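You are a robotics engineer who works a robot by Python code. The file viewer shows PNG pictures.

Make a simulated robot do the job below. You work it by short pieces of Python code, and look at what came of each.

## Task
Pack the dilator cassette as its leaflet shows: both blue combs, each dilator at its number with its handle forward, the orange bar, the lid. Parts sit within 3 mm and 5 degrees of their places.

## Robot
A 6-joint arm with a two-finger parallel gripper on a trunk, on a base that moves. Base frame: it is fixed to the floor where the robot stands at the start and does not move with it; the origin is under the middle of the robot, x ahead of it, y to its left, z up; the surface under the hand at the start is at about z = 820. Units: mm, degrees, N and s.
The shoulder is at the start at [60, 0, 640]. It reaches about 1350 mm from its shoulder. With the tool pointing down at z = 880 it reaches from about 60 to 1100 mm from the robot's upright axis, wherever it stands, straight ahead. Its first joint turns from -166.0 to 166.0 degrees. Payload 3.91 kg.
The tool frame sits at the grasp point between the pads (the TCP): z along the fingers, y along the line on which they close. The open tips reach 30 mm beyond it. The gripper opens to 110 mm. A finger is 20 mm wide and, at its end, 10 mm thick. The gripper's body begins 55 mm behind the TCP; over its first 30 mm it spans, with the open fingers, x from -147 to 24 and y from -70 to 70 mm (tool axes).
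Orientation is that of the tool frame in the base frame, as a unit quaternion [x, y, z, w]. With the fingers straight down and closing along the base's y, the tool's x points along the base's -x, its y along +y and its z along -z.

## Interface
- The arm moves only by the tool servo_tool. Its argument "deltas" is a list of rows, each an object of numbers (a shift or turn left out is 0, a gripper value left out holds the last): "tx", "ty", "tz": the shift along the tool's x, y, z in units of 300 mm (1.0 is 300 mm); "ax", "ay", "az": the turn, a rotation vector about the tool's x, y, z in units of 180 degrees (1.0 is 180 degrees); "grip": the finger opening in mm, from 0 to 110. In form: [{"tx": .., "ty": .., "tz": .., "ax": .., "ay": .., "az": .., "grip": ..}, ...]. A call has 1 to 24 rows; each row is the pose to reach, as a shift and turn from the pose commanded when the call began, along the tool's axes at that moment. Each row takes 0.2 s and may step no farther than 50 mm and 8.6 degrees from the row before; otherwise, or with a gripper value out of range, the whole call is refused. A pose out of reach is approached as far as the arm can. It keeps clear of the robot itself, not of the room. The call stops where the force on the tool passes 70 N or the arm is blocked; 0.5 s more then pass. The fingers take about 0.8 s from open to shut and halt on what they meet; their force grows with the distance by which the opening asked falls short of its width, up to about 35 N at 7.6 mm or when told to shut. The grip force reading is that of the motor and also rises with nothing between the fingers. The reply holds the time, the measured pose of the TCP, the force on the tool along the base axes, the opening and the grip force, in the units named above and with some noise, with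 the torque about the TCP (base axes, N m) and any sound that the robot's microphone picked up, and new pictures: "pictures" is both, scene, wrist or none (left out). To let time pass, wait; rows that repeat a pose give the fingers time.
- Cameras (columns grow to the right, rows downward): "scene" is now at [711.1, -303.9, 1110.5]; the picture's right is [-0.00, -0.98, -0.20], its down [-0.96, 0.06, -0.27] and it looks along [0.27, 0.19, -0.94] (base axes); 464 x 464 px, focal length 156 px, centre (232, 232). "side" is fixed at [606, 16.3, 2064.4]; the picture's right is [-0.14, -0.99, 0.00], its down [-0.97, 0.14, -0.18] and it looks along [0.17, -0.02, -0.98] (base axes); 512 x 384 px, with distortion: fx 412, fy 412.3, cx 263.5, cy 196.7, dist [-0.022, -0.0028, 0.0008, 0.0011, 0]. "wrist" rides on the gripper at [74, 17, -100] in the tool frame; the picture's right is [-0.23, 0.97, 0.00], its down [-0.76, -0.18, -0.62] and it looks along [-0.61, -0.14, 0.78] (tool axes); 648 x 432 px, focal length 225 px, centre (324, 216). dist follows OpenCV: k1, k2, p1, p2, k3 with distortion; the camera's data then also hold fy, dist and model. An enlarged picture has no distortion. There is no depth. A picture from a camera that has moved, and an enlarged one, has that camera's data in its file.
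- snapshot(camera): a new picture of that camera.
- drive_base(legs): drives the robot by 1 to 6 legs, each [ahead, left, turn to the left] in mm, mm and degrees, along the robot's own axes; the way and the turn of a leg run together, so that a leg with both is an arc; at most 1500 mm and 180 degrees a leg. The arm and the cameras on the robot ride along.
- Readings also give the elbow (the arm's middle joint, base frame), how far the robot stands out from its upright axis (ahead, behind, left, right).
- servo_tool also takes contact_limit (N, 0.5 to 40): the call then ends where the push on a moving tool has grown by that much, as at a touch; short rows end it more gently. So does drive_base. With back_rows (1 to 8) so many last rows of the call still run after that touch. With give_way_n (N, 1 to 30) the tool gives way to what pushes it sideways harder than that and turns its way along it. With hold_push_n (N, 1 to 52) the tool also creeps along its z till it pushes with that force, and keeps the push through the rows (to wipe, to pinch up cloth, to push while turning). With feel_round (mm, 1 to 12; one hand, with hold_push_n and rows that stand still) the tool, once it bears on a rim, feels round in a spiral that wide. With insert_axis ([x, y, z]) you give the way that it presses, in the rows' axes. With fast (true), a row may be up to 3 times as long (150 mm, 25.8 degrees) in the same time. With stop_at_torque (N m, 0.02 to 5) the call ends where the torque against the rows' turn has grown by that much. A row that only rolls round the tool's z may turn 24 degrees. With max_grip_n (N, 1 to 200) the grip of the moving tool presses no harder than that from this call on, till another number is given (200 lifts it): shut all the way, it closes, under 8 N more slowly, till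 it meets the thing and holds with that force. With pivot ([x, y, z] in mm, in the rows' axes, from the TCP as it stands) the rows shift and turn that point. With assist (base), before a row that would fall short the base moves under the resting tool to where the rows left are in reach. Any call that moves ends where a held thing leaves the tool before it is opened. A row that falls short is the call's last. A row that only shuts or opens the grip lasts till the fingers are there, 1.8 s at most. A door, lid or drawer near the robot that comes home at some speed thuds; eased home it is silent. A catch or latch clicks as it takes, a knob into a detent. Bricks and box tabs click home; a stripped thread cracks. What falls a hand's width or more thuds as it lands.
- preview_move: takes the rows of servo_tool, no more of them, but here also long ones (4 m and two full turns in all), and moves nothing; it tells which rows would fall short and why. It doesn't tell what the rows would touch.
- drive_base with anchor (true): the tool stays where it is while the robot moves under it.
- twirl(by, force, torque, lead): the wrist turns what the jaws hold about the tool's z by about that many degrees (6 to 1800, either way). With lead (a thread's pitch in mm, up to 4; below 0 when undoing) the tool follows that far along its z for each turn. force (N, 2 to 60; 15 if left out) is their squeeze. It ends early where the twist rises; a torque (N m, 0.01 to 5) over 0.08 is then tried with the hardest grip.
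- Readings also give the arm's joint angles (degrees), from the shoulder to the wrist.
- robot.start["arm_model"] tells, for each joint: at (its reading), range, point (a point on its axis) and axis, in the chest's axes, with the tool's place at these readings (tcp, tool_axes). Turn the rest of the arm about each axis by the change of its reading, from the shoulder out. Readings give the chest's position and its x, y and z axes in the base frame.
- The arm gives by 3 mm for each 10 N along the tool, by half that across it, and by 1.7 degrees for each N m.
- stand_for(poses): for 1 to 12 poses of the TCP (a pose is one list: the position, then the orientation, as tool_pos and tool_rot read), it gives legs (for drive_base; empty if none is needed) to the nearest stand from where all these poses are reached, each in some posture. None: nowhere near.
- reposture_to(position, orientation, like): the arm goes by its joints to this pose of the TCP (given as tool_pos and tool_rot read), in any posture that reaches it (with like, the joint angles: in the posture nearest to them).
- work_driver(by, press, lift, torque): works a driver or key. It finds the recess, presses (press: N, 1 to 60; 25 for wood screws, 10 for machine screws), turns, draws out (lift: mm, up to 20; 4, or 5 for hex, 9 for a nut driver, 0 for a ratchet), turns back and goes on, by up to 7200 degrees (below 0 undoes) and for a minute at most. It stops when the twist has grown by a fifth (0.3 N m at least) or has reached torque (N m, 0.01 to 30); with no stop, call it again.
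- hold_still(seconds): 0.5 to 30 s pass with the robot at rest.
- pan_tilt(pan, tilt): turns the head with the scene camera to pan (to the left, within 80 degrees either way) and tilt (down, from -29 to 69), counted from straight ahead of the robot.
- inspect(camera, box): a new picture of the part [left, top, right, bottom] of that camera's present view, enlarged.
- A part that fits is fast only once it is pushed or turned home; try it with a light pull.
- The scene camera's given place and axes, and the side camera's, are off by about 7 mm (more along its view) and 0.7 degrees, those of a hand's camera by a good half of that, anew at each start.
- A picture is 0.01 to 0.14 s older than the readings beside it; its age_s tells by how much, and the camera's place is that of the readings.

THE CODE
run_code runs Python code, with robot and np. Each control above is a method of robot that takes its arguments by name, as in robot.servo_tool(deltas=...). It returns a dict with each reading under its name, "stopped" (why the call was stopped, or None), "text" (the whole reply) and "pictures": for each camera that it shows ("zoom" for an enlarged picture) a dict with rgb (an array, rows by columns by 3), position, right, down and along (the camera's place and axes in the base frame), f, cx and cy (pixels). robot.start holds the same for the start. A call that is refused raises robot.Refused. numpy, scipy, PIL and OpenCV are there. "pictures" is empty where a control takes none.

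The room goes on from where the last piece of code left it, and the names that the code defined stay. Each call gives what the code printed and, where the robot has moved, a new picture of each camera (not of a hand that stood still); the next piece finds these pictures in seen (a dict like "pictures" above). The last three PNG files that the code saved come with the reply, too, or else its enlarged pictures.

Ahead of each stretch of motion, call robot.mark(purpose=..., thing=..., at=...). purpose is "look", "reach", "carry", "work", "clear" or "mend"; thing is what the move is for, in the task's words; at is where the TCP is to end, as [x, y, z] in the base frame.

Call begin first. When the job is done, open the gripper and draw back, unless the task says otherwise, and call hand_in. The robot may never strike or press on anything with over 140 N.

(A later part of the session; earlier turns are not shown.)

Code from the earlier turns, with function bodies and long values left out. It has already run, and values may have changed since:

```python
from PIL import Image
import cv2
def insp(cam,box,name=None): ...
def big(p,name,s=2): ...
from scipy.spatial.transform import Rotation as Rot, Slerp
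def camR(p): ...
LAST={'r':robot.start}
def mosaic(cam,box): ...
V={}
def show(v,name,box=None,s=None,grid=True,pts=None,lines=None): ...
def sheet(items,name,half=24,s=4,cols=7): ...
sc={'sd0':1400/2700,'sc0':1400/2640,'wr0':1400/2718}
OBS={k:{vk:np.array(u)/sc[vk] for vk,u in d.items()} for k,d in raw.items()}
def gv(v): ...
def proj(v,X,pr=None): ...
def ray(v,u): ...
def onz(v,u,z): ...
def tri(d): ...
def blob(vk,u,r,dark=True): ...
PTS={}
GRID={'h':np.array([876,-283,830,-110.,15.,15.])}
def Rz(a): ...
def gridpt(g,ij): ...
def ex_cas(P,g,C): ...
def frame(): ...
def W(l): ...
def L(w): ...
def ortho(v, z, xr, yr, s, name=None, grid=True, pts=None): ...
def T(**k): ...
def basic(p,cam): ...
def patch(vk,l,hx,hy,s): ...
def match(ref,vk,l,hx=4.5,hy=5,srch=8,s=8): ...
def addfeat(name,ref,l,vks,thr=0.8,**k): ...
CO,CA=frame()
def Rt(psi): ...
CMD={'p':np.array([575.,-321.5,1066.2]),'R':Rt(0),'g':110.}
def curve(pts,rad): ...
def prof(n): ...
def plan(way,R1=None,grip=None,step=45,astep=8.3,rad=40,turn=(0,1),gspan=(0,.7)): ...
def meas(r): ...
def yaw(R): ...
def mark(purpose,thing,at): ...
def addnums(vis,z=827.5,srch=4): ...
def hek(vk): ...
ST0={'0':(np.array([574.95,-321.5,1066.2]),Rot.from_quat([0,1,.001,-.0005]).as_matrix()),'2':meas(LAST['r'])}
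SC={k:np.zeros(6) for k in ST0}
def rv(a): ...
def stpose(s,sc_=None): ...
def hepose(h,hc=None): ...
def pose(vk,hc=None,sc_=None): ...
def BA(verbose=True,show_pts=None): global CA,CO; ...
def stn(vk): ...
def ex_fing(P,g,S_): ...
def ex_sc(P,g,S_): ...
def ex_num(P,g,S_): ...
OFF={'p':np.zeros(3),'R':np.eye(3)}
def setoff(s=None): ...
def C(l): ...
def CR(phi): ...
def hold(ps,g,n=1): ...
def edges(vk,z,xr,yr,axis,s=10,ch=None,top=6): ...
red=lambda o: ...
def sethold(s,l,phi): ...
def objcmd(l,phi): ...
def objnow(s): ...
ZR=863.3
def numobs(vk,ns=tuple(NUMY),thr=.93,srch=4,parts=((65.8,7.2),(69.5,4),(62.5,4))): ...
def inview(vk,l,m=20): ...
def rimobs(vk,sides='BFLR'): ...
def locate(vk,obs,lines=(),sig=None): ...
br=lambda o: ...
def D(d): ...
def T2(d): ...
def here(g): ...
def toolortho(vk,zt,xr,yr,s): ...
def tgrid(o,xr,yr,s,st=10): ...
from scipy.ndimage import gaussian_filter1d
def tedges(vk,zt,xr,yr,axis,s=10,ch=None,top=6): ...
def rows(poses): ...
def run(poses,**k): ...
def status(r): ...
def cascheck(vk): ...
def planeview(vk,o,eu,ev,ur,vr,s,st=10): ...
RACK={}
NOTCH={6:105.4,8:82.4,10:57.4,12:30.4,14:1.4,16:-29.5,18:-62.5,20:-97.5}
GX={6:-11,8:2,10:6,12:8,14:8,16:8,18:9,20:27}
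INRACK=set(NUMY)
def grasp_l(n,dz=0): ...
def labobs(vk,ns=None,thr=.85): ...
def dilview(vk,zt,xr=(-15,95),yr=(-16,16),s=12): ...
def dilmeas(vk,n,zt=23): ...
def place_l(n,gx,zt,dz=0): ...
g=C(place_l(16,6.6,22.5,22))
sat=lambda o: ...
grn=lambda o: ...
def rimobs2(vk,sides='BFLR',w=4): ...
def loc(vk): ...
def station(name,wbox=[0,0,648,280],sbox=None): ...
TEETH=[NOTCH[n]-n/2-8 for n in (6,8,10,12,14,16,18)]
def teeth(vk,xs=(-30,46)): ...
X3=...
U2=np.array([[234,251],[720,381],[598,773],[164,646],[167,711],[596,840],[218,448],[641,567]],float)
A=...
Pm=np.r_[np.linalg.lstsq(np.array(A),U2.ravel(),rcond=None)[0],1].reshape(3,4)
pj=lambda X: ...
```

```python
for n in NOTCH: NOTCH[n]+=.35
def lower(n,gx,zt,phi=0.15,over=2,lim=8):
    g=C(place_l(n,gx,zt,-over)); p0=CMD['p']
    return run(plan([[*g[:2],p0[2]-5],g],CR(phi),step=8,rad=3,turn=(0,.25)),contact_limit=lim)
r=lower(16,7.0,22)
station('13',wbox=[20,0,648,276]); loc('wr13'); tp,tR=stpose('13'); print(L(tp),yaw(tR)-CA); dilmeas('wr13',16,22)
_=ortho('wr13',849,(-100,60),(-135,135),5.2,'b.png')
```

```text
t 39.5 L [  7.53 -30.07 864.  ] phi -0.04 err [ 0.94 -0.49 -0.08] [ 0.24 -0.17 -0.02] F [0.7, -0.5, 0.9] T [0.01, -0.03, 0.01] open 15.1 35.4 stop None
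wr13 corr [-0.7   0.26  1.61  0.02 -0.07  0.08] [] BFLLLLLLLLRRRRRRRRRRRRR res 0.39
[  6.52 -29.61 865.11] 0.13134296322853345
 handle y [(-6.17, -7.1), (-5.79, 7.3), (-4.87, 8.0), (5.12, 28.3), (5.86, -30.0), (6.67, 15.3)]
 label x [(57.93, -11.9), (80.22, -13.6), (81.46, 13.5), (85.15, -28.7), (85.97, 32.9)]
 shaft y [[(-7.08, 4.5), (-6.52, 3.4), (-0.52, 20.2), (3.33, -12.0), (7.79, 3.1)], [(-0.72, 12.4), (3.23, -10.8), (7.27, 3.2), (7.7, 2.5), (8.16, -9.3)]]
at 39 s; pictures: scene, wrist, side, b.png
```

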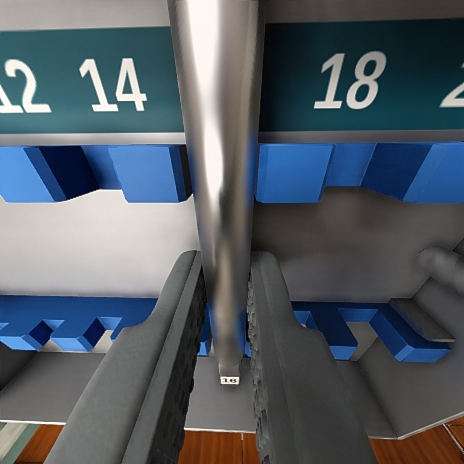

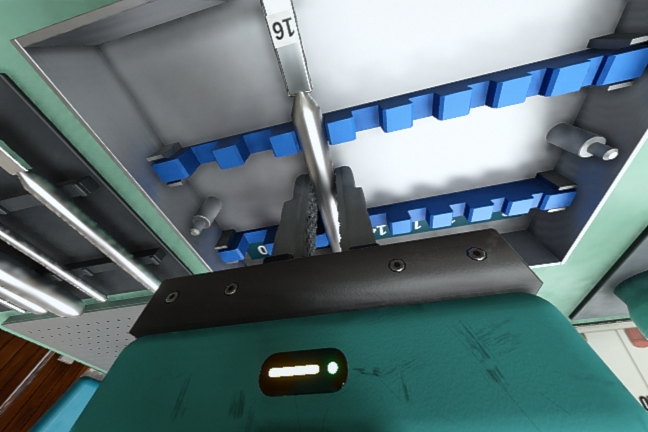

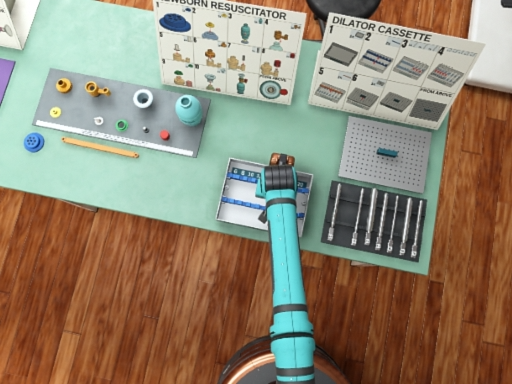

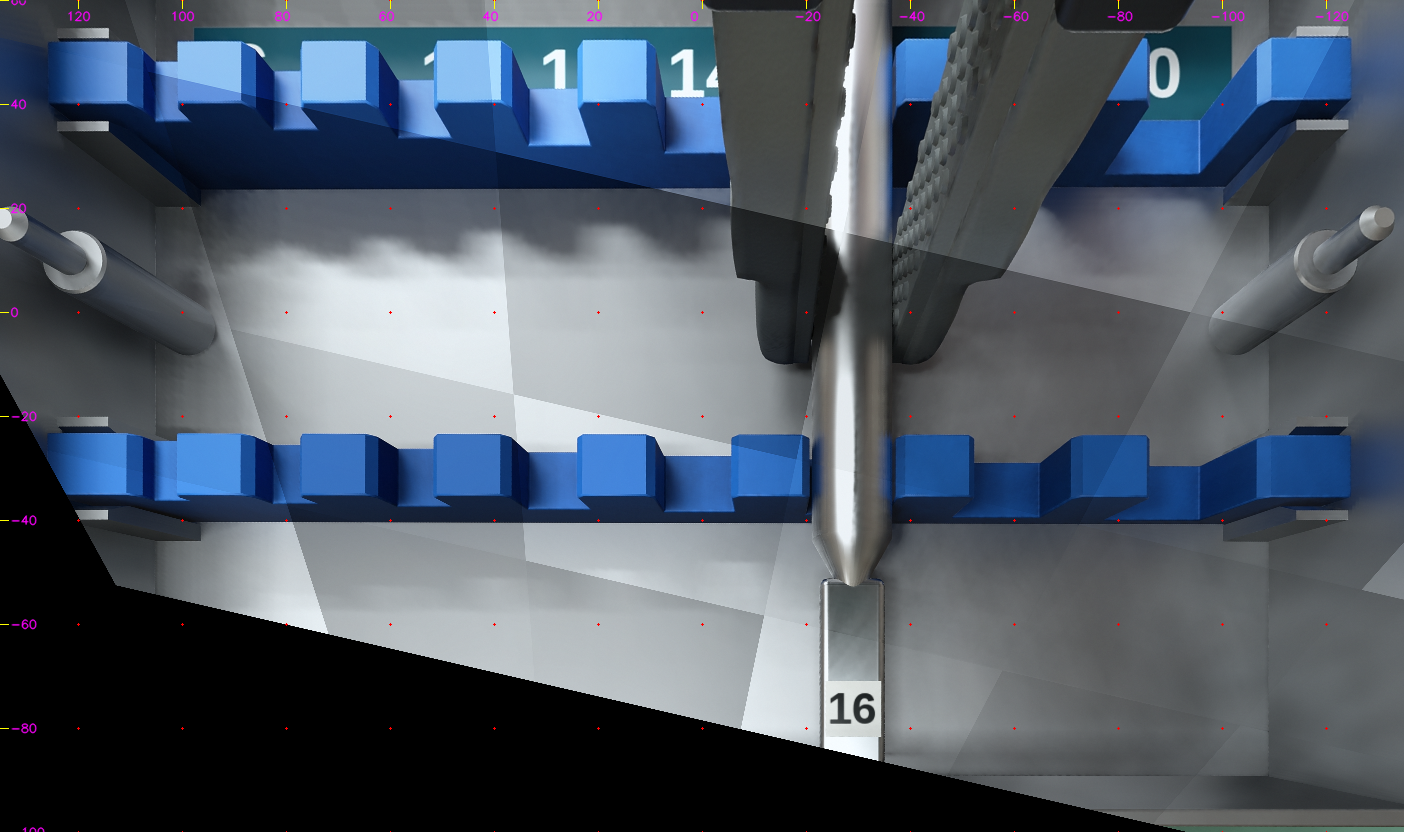

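```python
def labobs(vk,ns=None,thr=.85):
    o=[]
    for n in (INRACK if ns is None else ns):
        l=L(PTS['lab%d'%n])
        if not inview(vk,l,30): continue
        u,m,d=max([match(ref,vk,l,srch=5) for ref in OBS['lab%d'%n]],key=lambda q:q[1])
        if m>thr: o.append((PTS['lab%d'%n],u,n))
    return o
CNT=[13]
def newst(**k):
    CNT[0]+=1; s=str(CNT[0]); station(s,**k); return s
OFFR={'p':np.array([-0.5,1.0,0.3]),'R':rv([.1,-.1,.03])}
def fetch(prev,n):
    INRACK.discard(prev)
    mark('clear','dilator %d'%prev,CMD['p']+[0,0,50])
    r=run(here(prev+4.2))
    OFF.update(OFFR); g=C(grasp_l(n,30))
    mark('reach','dilator %d'%n,W(grasp_l(n)))
    r=run(plan([[*CMD['p'][:2],920],[*g[:2],920],g],CR(RACK[n]['phi']+.1),grip=n+9,gspan=(.3,1),step=45,rad=25,turn=(.2,.9)))
    assert not r['stopped']
    s=newst(wbox=[20,0,540,140]); o=labobs('wr'+s); assert len(o)>0; locate('wr'+s,o); setoff(s); OFFR.update(OFF)
    r=run(plan([C(grasp_l(n))],CR(RACK[n]['phi']+.1),step=18))
    s=newst(wbox=[215,0,425,210]); dilmeas('wr'+s,n,23)
    Image.fromarray(dilview('wr'+s,23)).save('a.png'); return s
fetch(16,18)
```

```text
t 40.1 L [  6.58 -28.61 862.5 ] phi -0.04 err [ 0.54  1.21 -1.58] [ 0.24 -0.17 -0.02] F [0.9, 0.0, -0.3] T [-0.01, -0.01, 0.02] open 20.0 0.0 stop None
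    ['mean force: [0.49, -0.19, 0.08]']
t 43.9 L [  12.14 -430.5   895.9 ] phi 0.09 err [ 0.32  0.5  -0.8 ] [-0.01 -0.08  0.02] F [-0.4, 0.2, 0.3] T [-0.01, 0.01, -0.02] open 26.9 0.0 stop None
wr14 corr [ 0.24  1.09 -0.88  0.01 -0.01 -0.03] [10, 18]  res 0.19
true L [  11.53 -429.29  895.57] phi 0.06 off [ 0.15  1.84 -1.13] [ 0.05 -0.1  -0.01]
t 44.7 L [  11.12 -430.01  868.1 ] phi 0.09 err [ 0.16  2.14 -0.03] [-0.06 -0.08 -0.02] F [0.6, 0.2, 0.6] T [-0.02, 0.0, 0.0] open 26.9 0.0 stop None
 handle y [(-6.23, 28.0), (-5.39, -6.6), (4.77, 22.0), (5.73, -22.2), (6.11, -17.5)]
 label x [(58.88, 23.3), (78.82, 25.1), (82.74, 14.7), (86.36, -33.5), (87.14, 34.7)]
 shaft y [[(-9.33, 8.7), (-8.94, 10.4), (-8.3, 7.7), (-1.11, 9.0), (3.89, -9.5)], [(-8.96, 12.7), (-0.95, 6.0), (-0.09, 9.2), (3.59, -7.3), (7.9, -7.0)]]
at 45 s; pictures: scene, wrist, side, a.png
```

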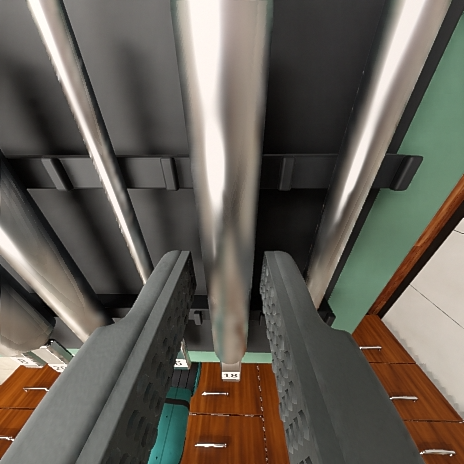

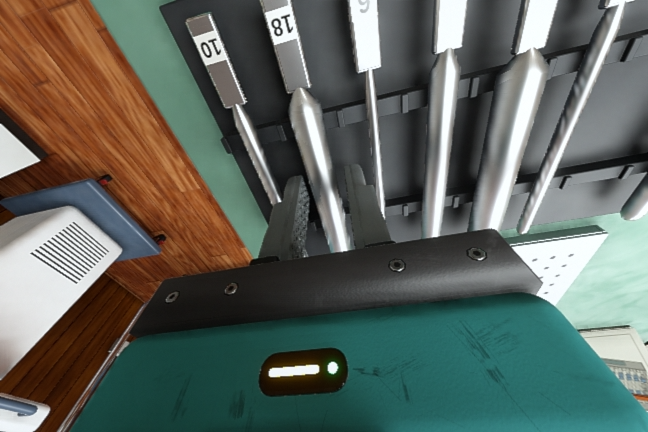

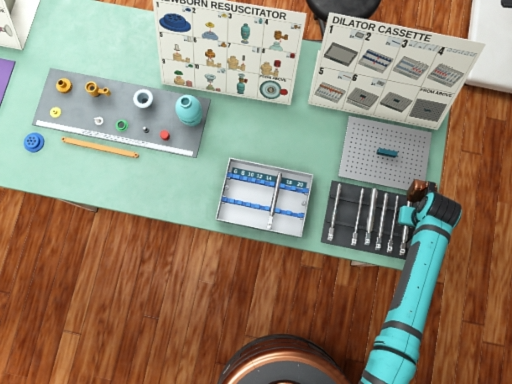

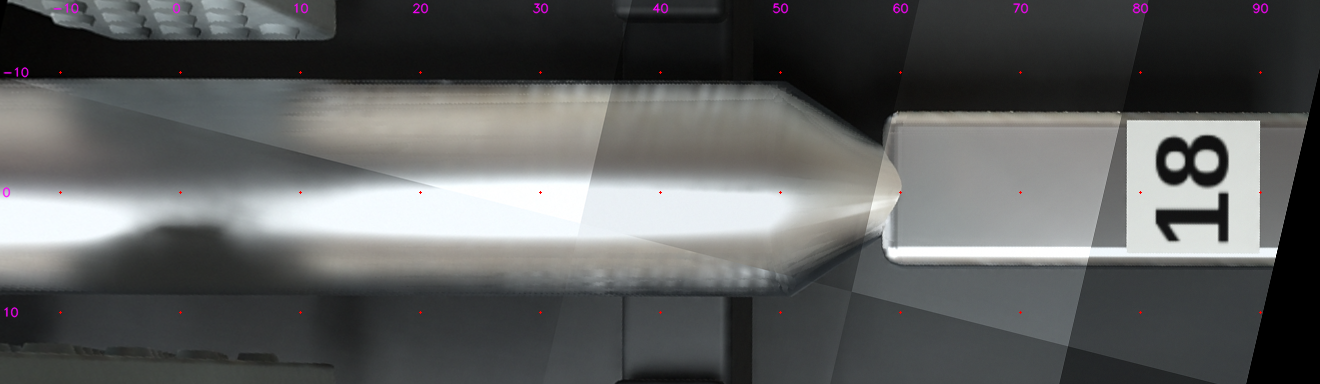

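```python
def labtool(vk,n,zt=23,x0=None):
    # label feature in the tool frame, by matching with the rack views
    l=L(PTS['lab%d'%n]); x0=GX[n]+76.5 if x0 is None else x0; s=8; best=None
    b=toolortho(vk,zt-2.3,(x0-8.5,x0+8.5+1e-6),(-9,9+1e-6),s).astype(np.float32).mean(2).T[:,::-1]
    b=cv2.GaussianBlur(np.ascontiguousarray(b),(0,0),1.5)
    for ref in OBS['lab%d'%n]:
        a=cv2.GaussianBlur(patch(ref,l,4.5,5,s),(0,0),1.5); m=cv2.matchTemplate(b,a,cv2.TM_CCOEFF_NORMED); _,mx,_,(j,i)=cv2.minMaxLoc(m)
        if best is None or mx>best[0]: best=(mx,x0-4+i/s,4-j/s)
    gx=best[1]-(RACK[n]['x']-l[0]); print(' label match %.2f centre at tool x %.2f, label y %.2f'%(best[0],gx,best[2]-(l[1]-RACK[n]['y']))); return gx,best[0]
OFFC={'p':np.array([0.4,0.3,-0.3]),'R':rv([0,-.11,.12])}
def carry(n,gx0,zt=23,auto=True):
    r=run(here(0)); assert abs(r['opening']-n+.9)<1
    INRACK.discard(n); OFF.update(OFFC)
    mark('carry','dilator %d'%n,W(place_l(n,gx0,zt)))
    g=C(place_l(n,gx0,zt,n+6))
    r=run(plan([[*CMD['p'][:2],920],[*g[:2],920],g],CR(.15),step=42,rad=26,turn=(.15,.9))); assert not r['stopped']
    s=newst(wbox=[20,0,648,276]); loc('wr'+s); setoff(s); OFFC.update(OFF); dilmeas('wr'+s,n,zt)
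    Image.fromarray(dilview('wr'+s,zt)).save('a.png')
    _=ortho('wr'+s,849,(-45,60),(-135,135),5.2,'b.png',pts=[(x+a,t+.35+b) for t in TEETH for x in (-29.8,46) for a in (-6,6) for b in (-6.15,6.15)])
    if not auto: return s
    gx,m=labtool('wr'+s,n,zt); assert m>.8 and abs(gx-gx0)<1.5
    assert np.abs(L(stpose(s)[0])[:2]-[gx,NOTCH[n]]).max()<3
    lower(n,gx,zt); seat(n,gx,zt)
def seat(n,gx,zt):
    s=newst(wbox=[20,0,648,276]); loc('wr'+s); tp,tR=stpose(s); print('seat error',L(tp)-place_l(n,gx,zt),'phi %.2f'%(yaw(tR)-CA))
    _=ortho('wr'+s,849,(-100,60),(-135,135),5.2,'c.png')
labtool('wr15',18)
V['sd15']=mosaic('side',[240,160,326,240]); _=ortho('sd15',843,(-100,100),(-60,0),5); Image.fromarray(_).save('d.png')
print(edges('sd15',843,(80,92),(-31,-27),'x',top=3),edges('sd15',845,(-92,-80),(-33,-25),'x',top=4))
carry(18,8.6)
```

```text
label match 0.99 centre at tool x 8.20, label y -0.70
[(89.05, 4.8), (87.17, -15.8), (83.28, 6.2)] [(-80.22, 8.0), (-88.61, -20.3), (-89.52, 10.7), (-91.45, 14.0)]
t 45.2 L [  11.18 -430.2   867.9 ] phi 0.20 err [ 0.16  1.94 -0.23] [0.07 0.01 0.09] F [0.0, 1.3, 1.5] T [0.0, -0.02, 0.01] open 16.9 35.0 stop None
    ['mean force: [0.04, 0.42, 0.65]']
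t 49.1 L [  7.64 -63.57 888.  ] phi 0.09 err [-0.98 -0.71 -1.3 ] [0.04 0.12 0.06] F [0.4, 0.6, -1.4] T [0.01, 0.04, -0.01] open 16.9 35.5 stop None
wr16 corr [-0.6  -1.08  0.07 -0.04  0.    0.06] [] BBBBFLLLLLLRRRRRRRRRRRRRRR res 0.24
true L [  7.91 -64.08 888.57] phi 0.18 off [-0.9  -1.29 -0.73] [-0.02  0.01  0.15]
 handle y [(-5.86, -10.1), (-5.47, 5.7), (-4.6, 5.4), (5.26, 32.8), (6.0, -28.8), (6.94, 13.5)]
 label x [(78.82, 16.8), (81.37, -16.5), (82.7, 14.9), (86.38, -33.2), (87.16, 42.7)]
 shaft y [[(-8.83, -10.3), (-7.86, 4.5), (-0.39, 21.4), (3.95, -11.3), (9.15, 25.3)], [(-8.79, 6.4), (-0.45, 7.9), (0.26, 12.1), (3.67, -8.7), (9.19, -11.6)]]
 label match 0.82 centre at tool x 8.20, label y -0.32
t 51.1 L [ 10.08 -60.58 865.9 ] phi 0.09 err [0. 0. 0.] [0. 0. 0.] F [0.3, 0.0, -1.7] T [-0.03, 0.02, 0.01] open 16.9 34.7 stop stopped in row 5: the force on the tool changed by as much as was asked; the commanded pose now lies on the row's line, as far along as the tool got
    ["stopped in row 5: the force on the tool changed by as much as was asked; the commanded pose now lies on the row's line, as far along as the tool got"]
wr17 corr [-0.98 -0.13  0.91 -0.05 -0.05 -0.04] [] BBBBLLRRRRRRRRRRRRRR res 0.29
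seat error [0.79 0.37 1.44] phi 0.12
at 51 s; pictures: scene, wrist, side, a.png, b.png, c.png
```

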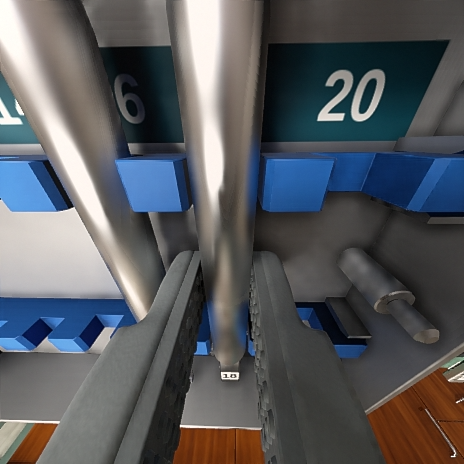

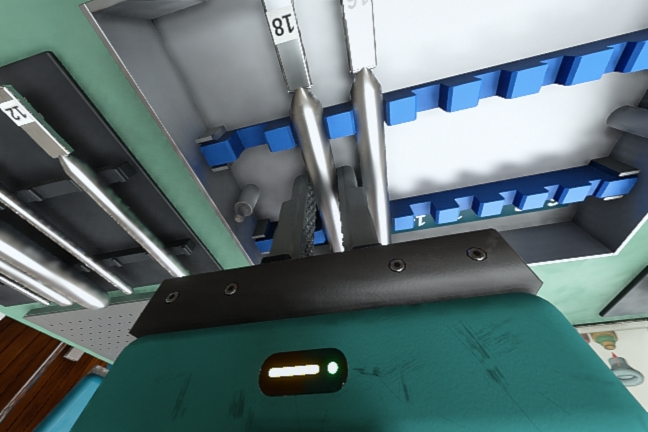

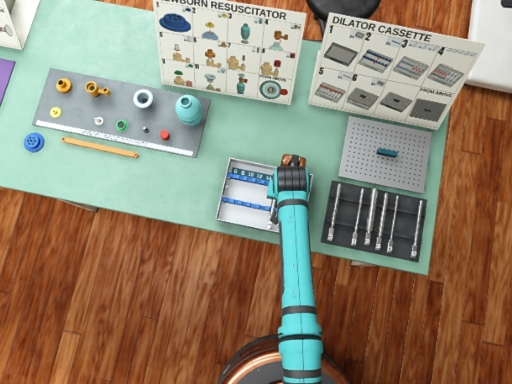

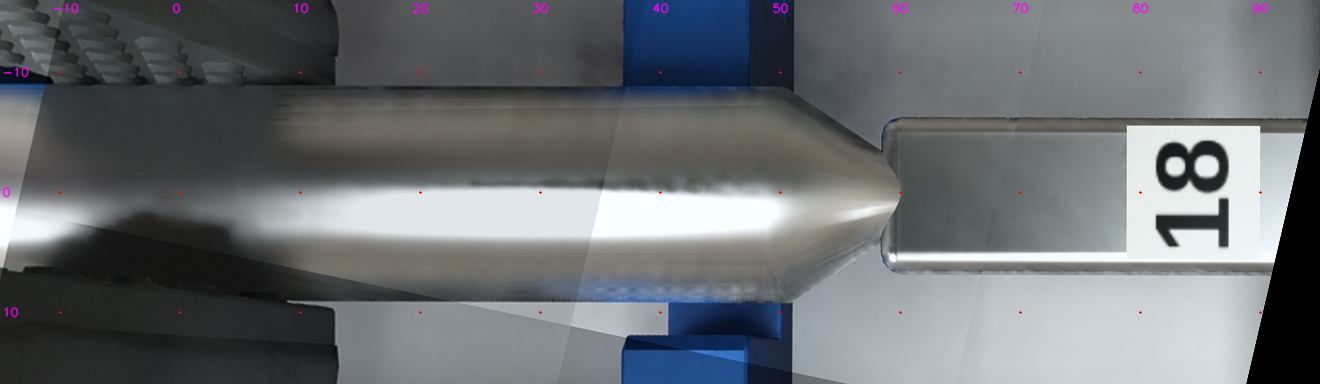

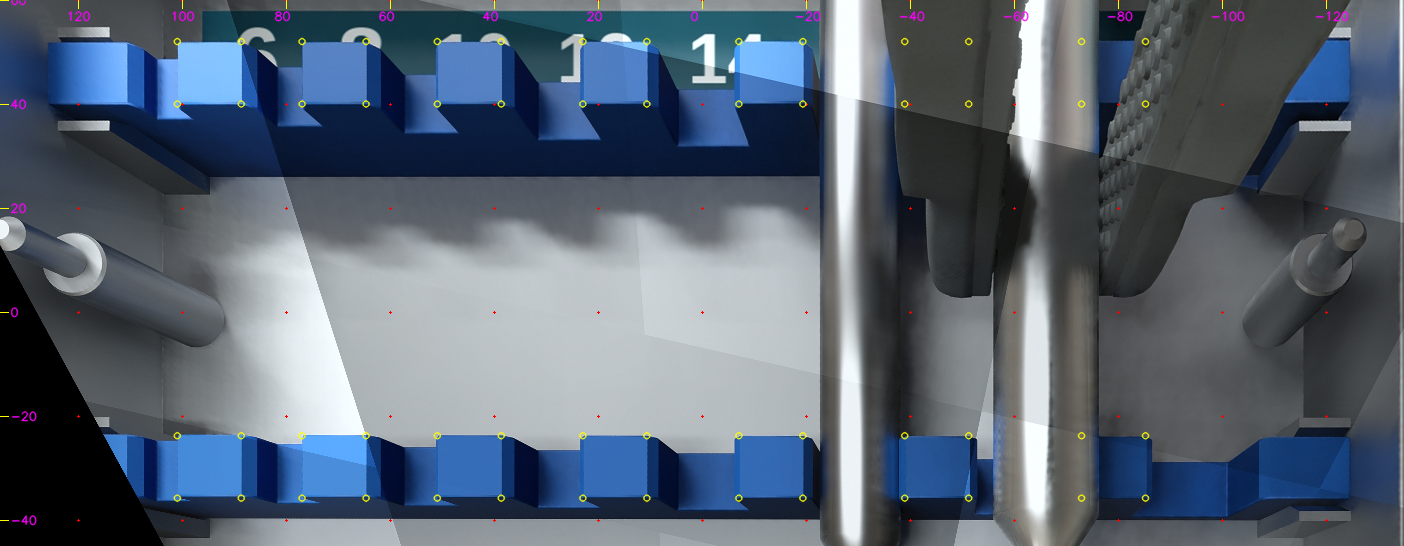

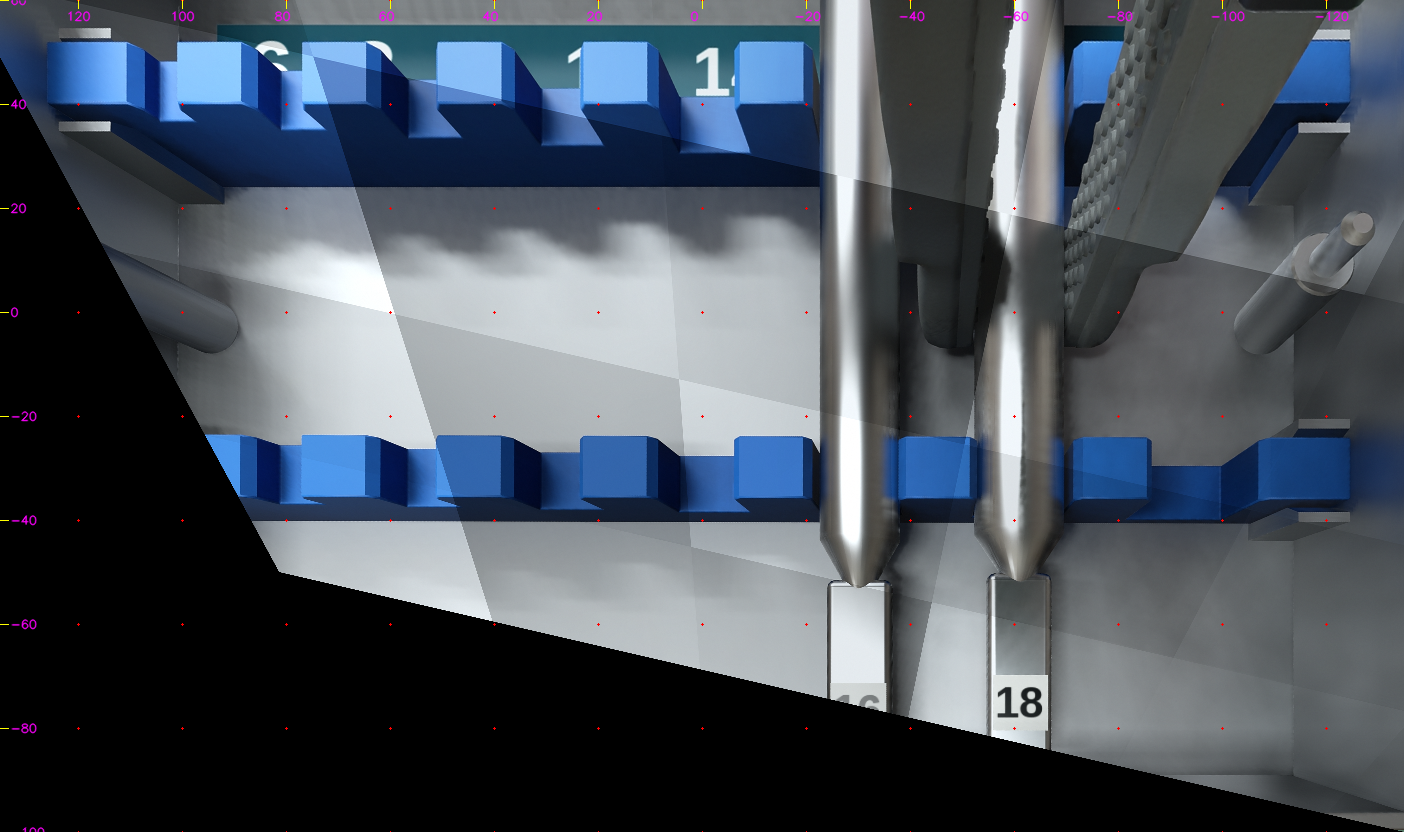

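```python
def hover(prev,n,down=0):
    mark('clear','dilator %d'%prev,CMD['p']+[0,0,50])
    r=run(hold(plan([CMD['p']-[0,0,down]]),prev+4.2) if down else here(prev+4.2))
    OFF.update(OFFR); g=C(grasp_l(n,30))
    mark('reach','dilator %d'%n,W(grasp_l(n)))
    r=run(plan([[*CMD['p'][:2],920],[*g[:2],920],g],CR(RACK[n]['phi']+.1),grip=n+9,gspan=(.3,1),step=45,rad=25,turn=(.2,.9)))
    assert not r['stopped']
    s=newst(wbox=[20,0,540,140]); o=labobs('wr'+s); locate('wr'+s,o); setoff(s); OFFR.update(OFF); return s,o
def down(n):
    r=run(plan([C(grasp_l(n))],CR(RACK[n]['phi']+.1),step=18))
    s=newst(wbox=[215,0,425,210]); dilmeas('wr'+s,n,23)
    Image.fromarray(dilview('wr'+s,23)).save('a.png'); return s
# after the stop, re-base my record of the command on the seen pose
def rebase(s):
    tp,tR=stpose(s); CMD['p']=tp-OFF['p']; CMD['R']=OFF['R'].T@tR
rebase('17')
s,o=hover(18,20,1.5)
o=np.hstack([ortho(v,845,(-80,40),(-347,-297),8) for v in ('sc0','wr'+s)]); Image.fromarray(o).save('b.png')
for v in ('sc0','sd2','wr0','wr'+s): print(v,edges(v,846,(-52,-44),(-333,-313),'y',top=6))
```

```text
t 52.0 L [  8.11 -60.43 862.6 ] phi 0.09 err [-1.27  0.28 -3.07] [0.04 0.05 0.12] F [0.1, -0.7, 1.1] T [-0.01, -0.04, 0.04] open 21.7 0.1 stop None
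t 55.0 L [  36.26 -322.08  897.4 ] phi 1.60 err [-1.    1.41 -1.73] [ 0.15 -0.23  0.19] F [0.5, -0.4, 0.3] T [0.01, -0.02, 0.0] open 28.9 0.0 stop None
wr18 corr [0. 0. 0. 0. 0. 0.] []  res None
true L [  36.73 -321.69  897.7 ] phi 1.50 off [-0.43  1.62 -1.43] [ 0.1  -0.17  0.09]
sc0 [(-316.67, 9.0), (-317.26, 33.0), (-318.09, -15.6), (-328.03, -22.0), (-328.52, 6.3), (-329.23, -13.8)]
sd2 [(-317.01, 20.9), (-318.06, -14.7), (-329.17, -8.9)]
wr0 [(-317.02, 24.0), (-317.82, -8.5), (-327.85, -14.4), (-328.68, 3.7), (-329.29, -20.9)]
wr18 [(-317.41, 23.7), (-318.35, -9.6), (-328.33, -12.6), (-329.61, -16.8)]
at 55 s; pictures: scene, wrist, side, b.png
```

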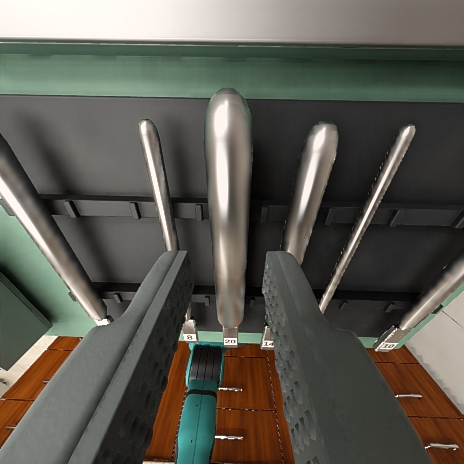

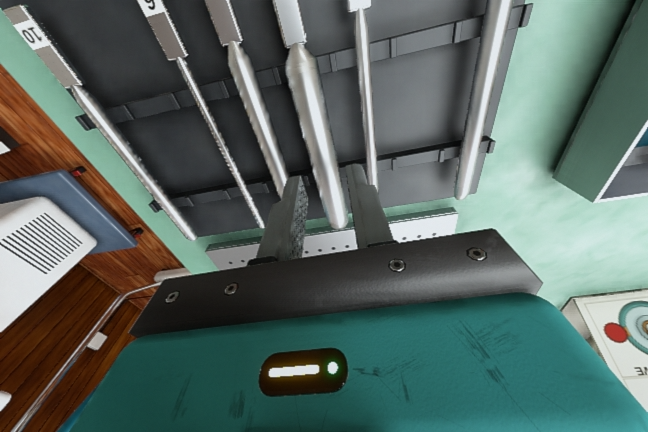

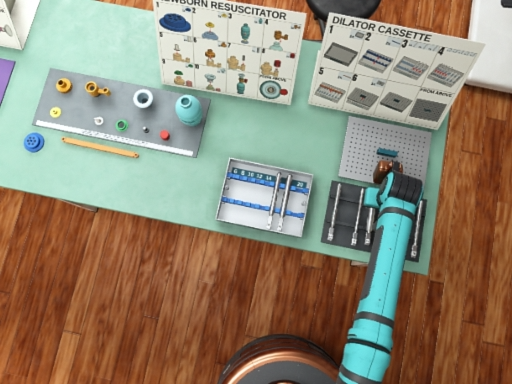

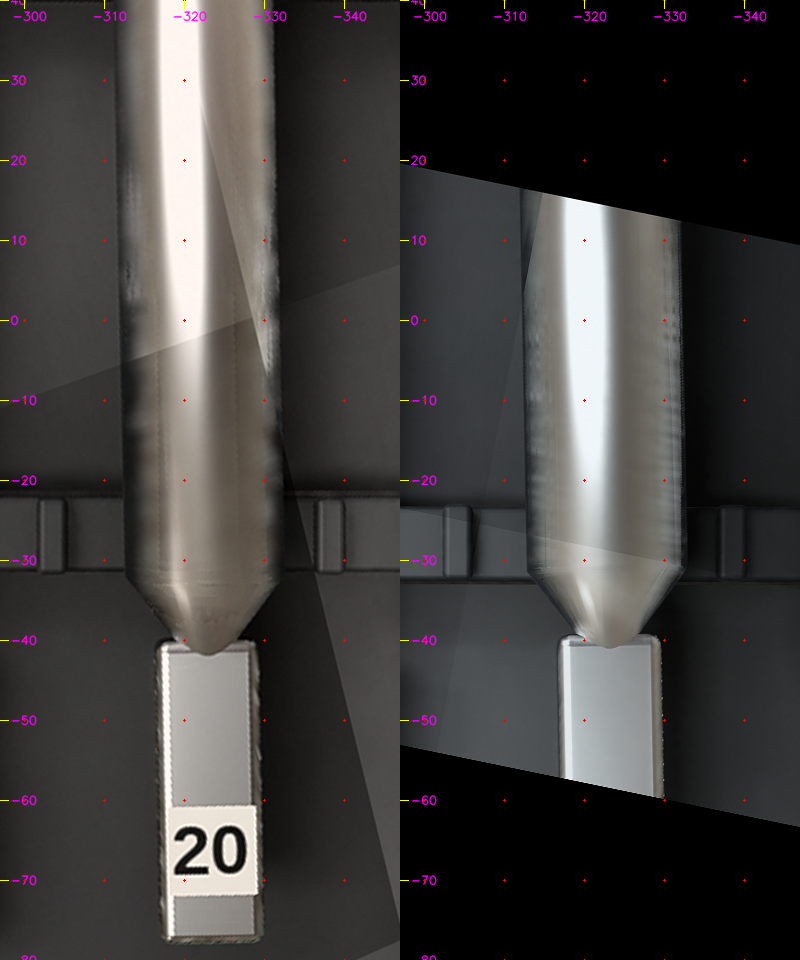

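```python
station('18',wbox=[0,0,648,276])
o=labobs('wr18')
for i in range(16):
    for j in range(2):
        X=gridpt(GRID['h'],[i,j])
        if inview('wr18',L(X)):
            b=blob('wr18',proj('wr18',X),20)
            if b is not None and np.linalg.norm(b-proj('wr18',X))<12: o.append((X,b,'h'))
locate('wr18',o); setoff('18')
ims=[np.hstack([ortho(v,z,(38,58),(-345,-262),5.5) for z in (836.5,838,839.5)]) for v in ('sc0','sd2','wr0','wr10','wr14','wr18')]
Image.fromarray(np.clip(np.vstack(ims)*1.8,0,255).astype(np.uint8)).save('a.png')
print(edges('wr18',846,(-52,-44),(-333,-313),'y',top=6))
```

```text
wr18 corr [-0.06  0.62 -0.54  0.03  0.    0.  ] [10, 'h', 'h', 'h', 'h', 'h', 'h']  res 0.09
true L [  36.24 -321.32  897.01] phi 1.55 off [-0.77  2.13 -2.12] [ 0.15 -0.19  0.14]
[(-317.05, 30.2), (-317.93, -16.5), (-327.88, -11.9), (-329.14, -15.5)]
at 55 s; pictures: a.png
```

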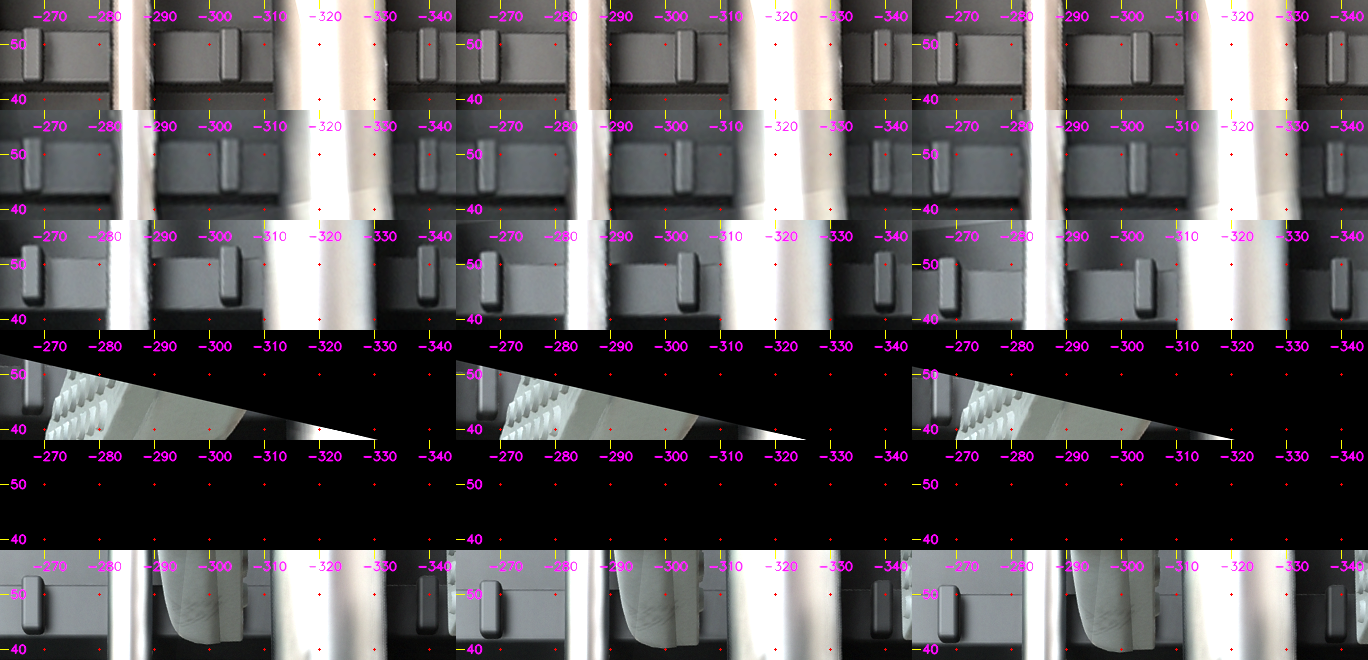

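```python
OFFR.update(OFF)
r=run(plan([C(grasp_l(20,1))],CR(1.4),step=18))
s=newst(wbox=[215,0,425,210])
print(tedges('wr'+s,22.5,(79,85),(-10,10),'y',top=6),tedges('wr'+s,21.7,(70,85),(3,5),'x',top=3),tedges('wr15',20.7,(52,67),(3,5),'x',top=3))
Image.fromarray(dilview('wr'+s,24)).save('a.png')
```

```text
t 55.9 L [  36.38 -321.83  869.8 ] phi 1.60 err [-1.72  1.89 -1.32] [ 0.25 -0.32  0.34] F [0.4, 0.4, 0.0] T [0.02, 0.02, -0.01] open 28.9 0.0 stop None
[(-5.29, 21.2), (-4.48, -4.0), (-4.07, 8.8), (5.77, 12.9), (6.72, -22.5), (7.2, -13.6)] [(75.95, 6.9), (77.12, -8.8), (77.73, 11.9)] [(58.88, 23.3), (59.56, -14.6), (60.14, 6.5)]
at 56 s; pictures: scene, wrist, side, a.png
```

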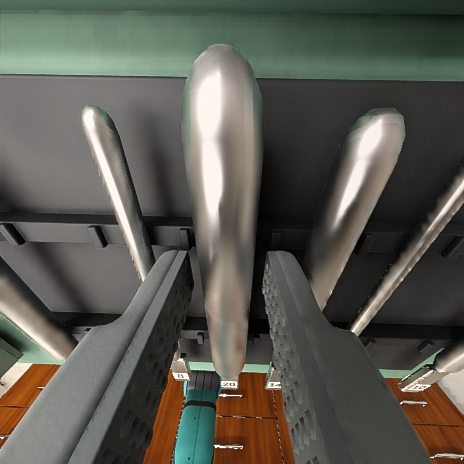

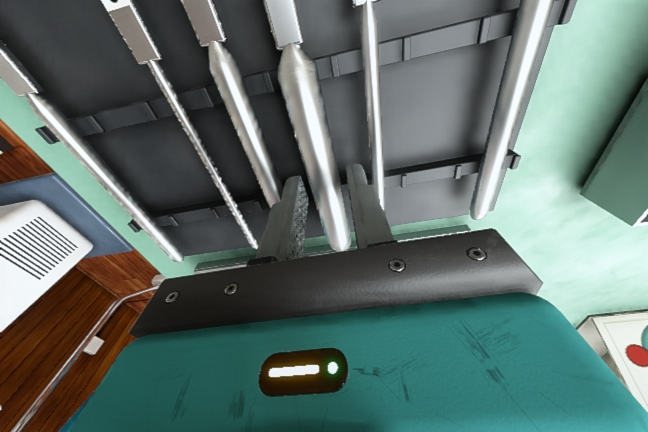

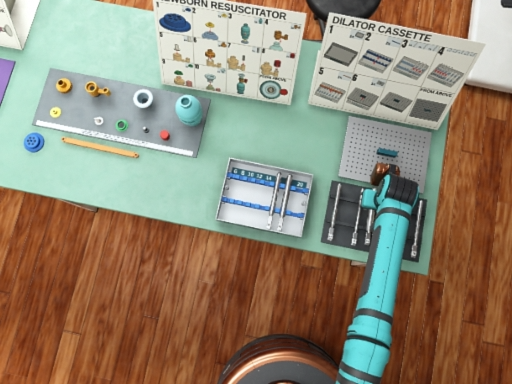

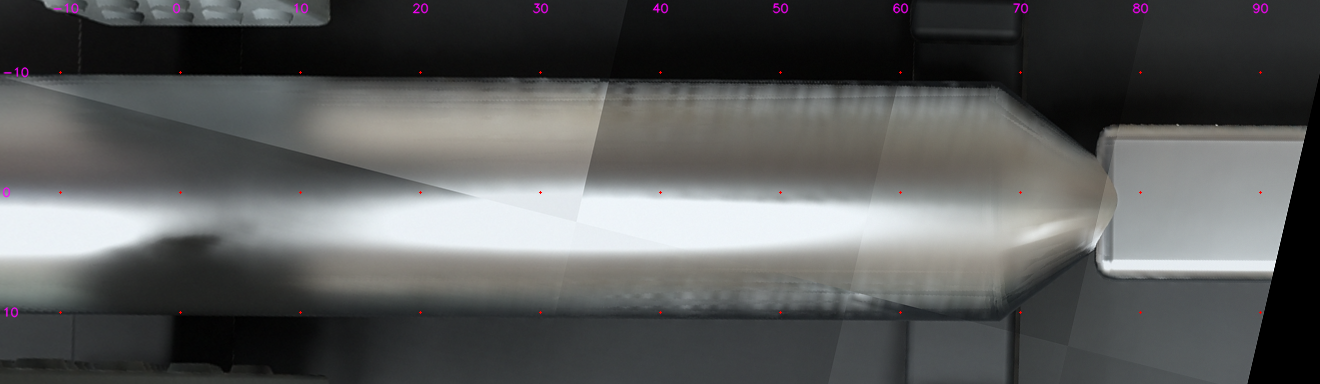

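```python
def dilmeas(vk,n,zt=23):
    g=GX[n]
    print(' handle y',tedges(vk,zt-2.3,(g+54,min(g+62,88)),(-10,10),'y',top=6))
    print(' label x',tedges(vk,zt-2.3,(g+44,88),(3,5),'x',top=5))
s=carry(20,26.5,24,auto=False)
```

```text
t 56.4 L [  36.36 -322.05  869.8 ] phi 1.60 err [-1.82  1.69 -1.32] [ 0.23 -0.44  0.34] F [0.8, 0.5, 1.5] T [0.03, -0.09, 0.05] open 19.2 34.8 stop None
    ['mean force: [-0.1, 0.38, 0.65]']
t 59.4 L [ 25.41 -96.31 892.3 ] phi -0.15 err [-1.64 -0.13  0.57] [ 0.1  -0.01 -0.16] F [-0.5, 0.1, -1.3] T [0.0, -0.02, 0.02] open 18.8 34.8 stop None
wr20 corr [-0.17  0.81  1.02  0.11 -0.07 -0.01] [6, 8, 10, 14] BBBBBBBRRRRRRRRRR res 1.19
true L [ 25.52 -96.02 892.67] phi -0.01 off [-1.44  0.1   0.94] [ 0.15 -0.07 -0.02]
 handle y [(-5.44, -10.8), (-4.16, 24.2), (6.49, -28.9), (7.41, 16.4)]
 label x [(75.34, 3.2), (76.24, -3.8), (76.95, -7.2), (77.6, 19.2)]
at 59 s; pictures: scene, wrist, side, a.png, b.png
```

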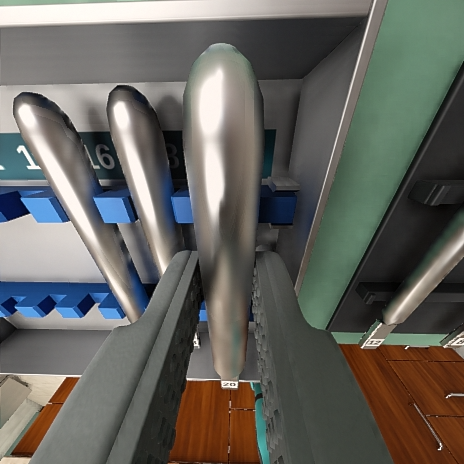

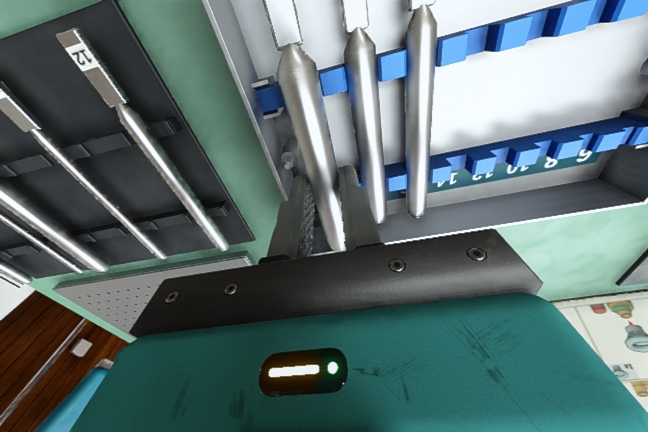

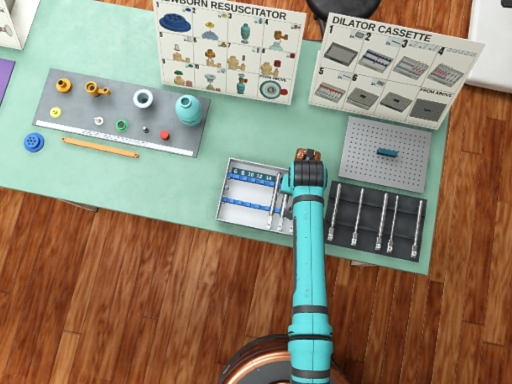

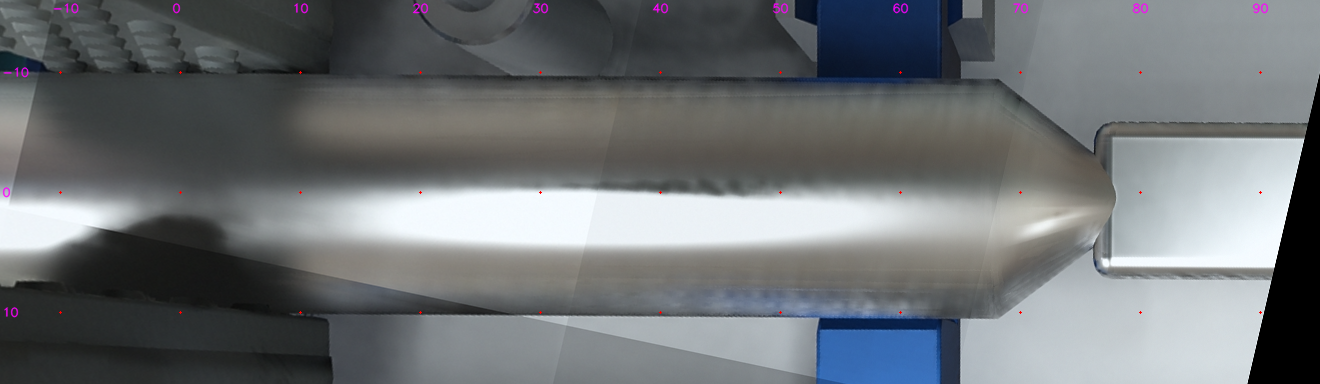

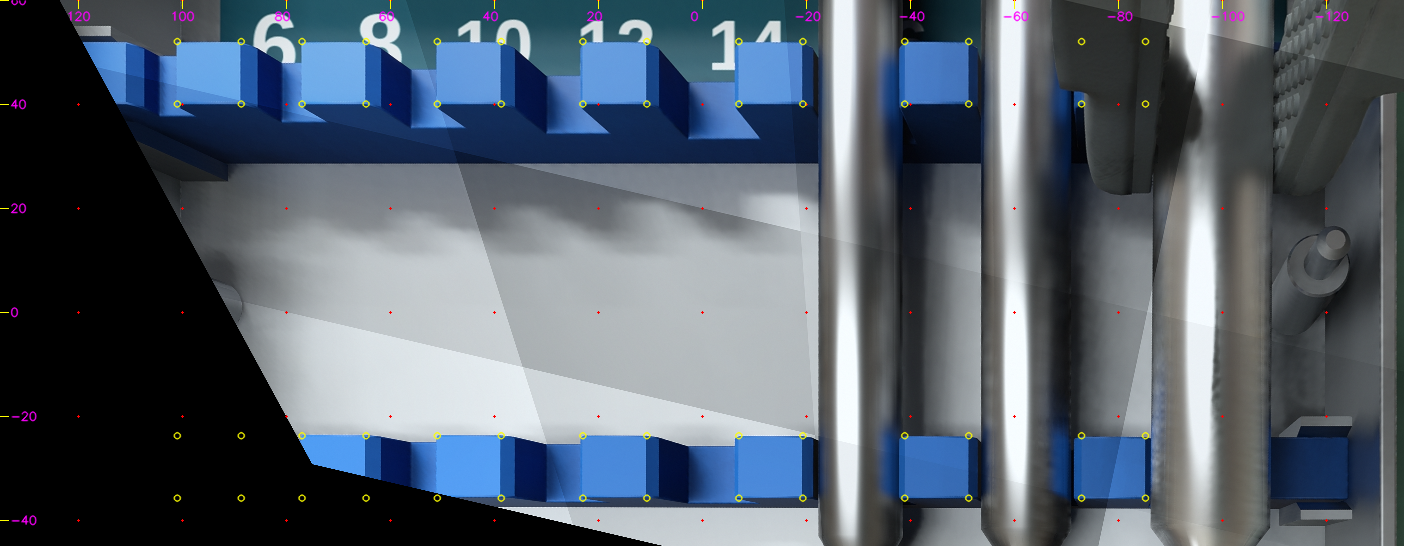

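```python
def lower(n,gx,zt,phi=0.2,over=1.3,lim=15):
    g=C(place_l(n,gx,zt,-over)); p0=CMD['p']
    ps=plan([[*g[:2],p0[2]-5],g+[0,0,1.5]],CR(phi),step=8,rad=3,turn=(0,.25)); ps.append((g,ps[-1][1],None))
    return run(ps,contact_limit=lim)
lower(20,26.4,24,phi=.42); seat(20,25.9,24)
```

```text
t 61.1 L [ 26.19 -95.82 867.3 ] phi 0.32 err [-1.19  1.43  4.54] [ 0.15 -0.07 -0.12] F [1.6, -0.2, 7.5] T [0.04, -0.02, -0.03] open 18.8 34.7 stop None
wr21 corr [-0.41 -0.25  1.41  0.08 -0.    0.04] [8] BBBBBRRRRRRRRRR res 0.37
seat error [0.09 0.3  1.91] phi 0.41
at 61 s; pictures: scene, wrist, side, c.png
```

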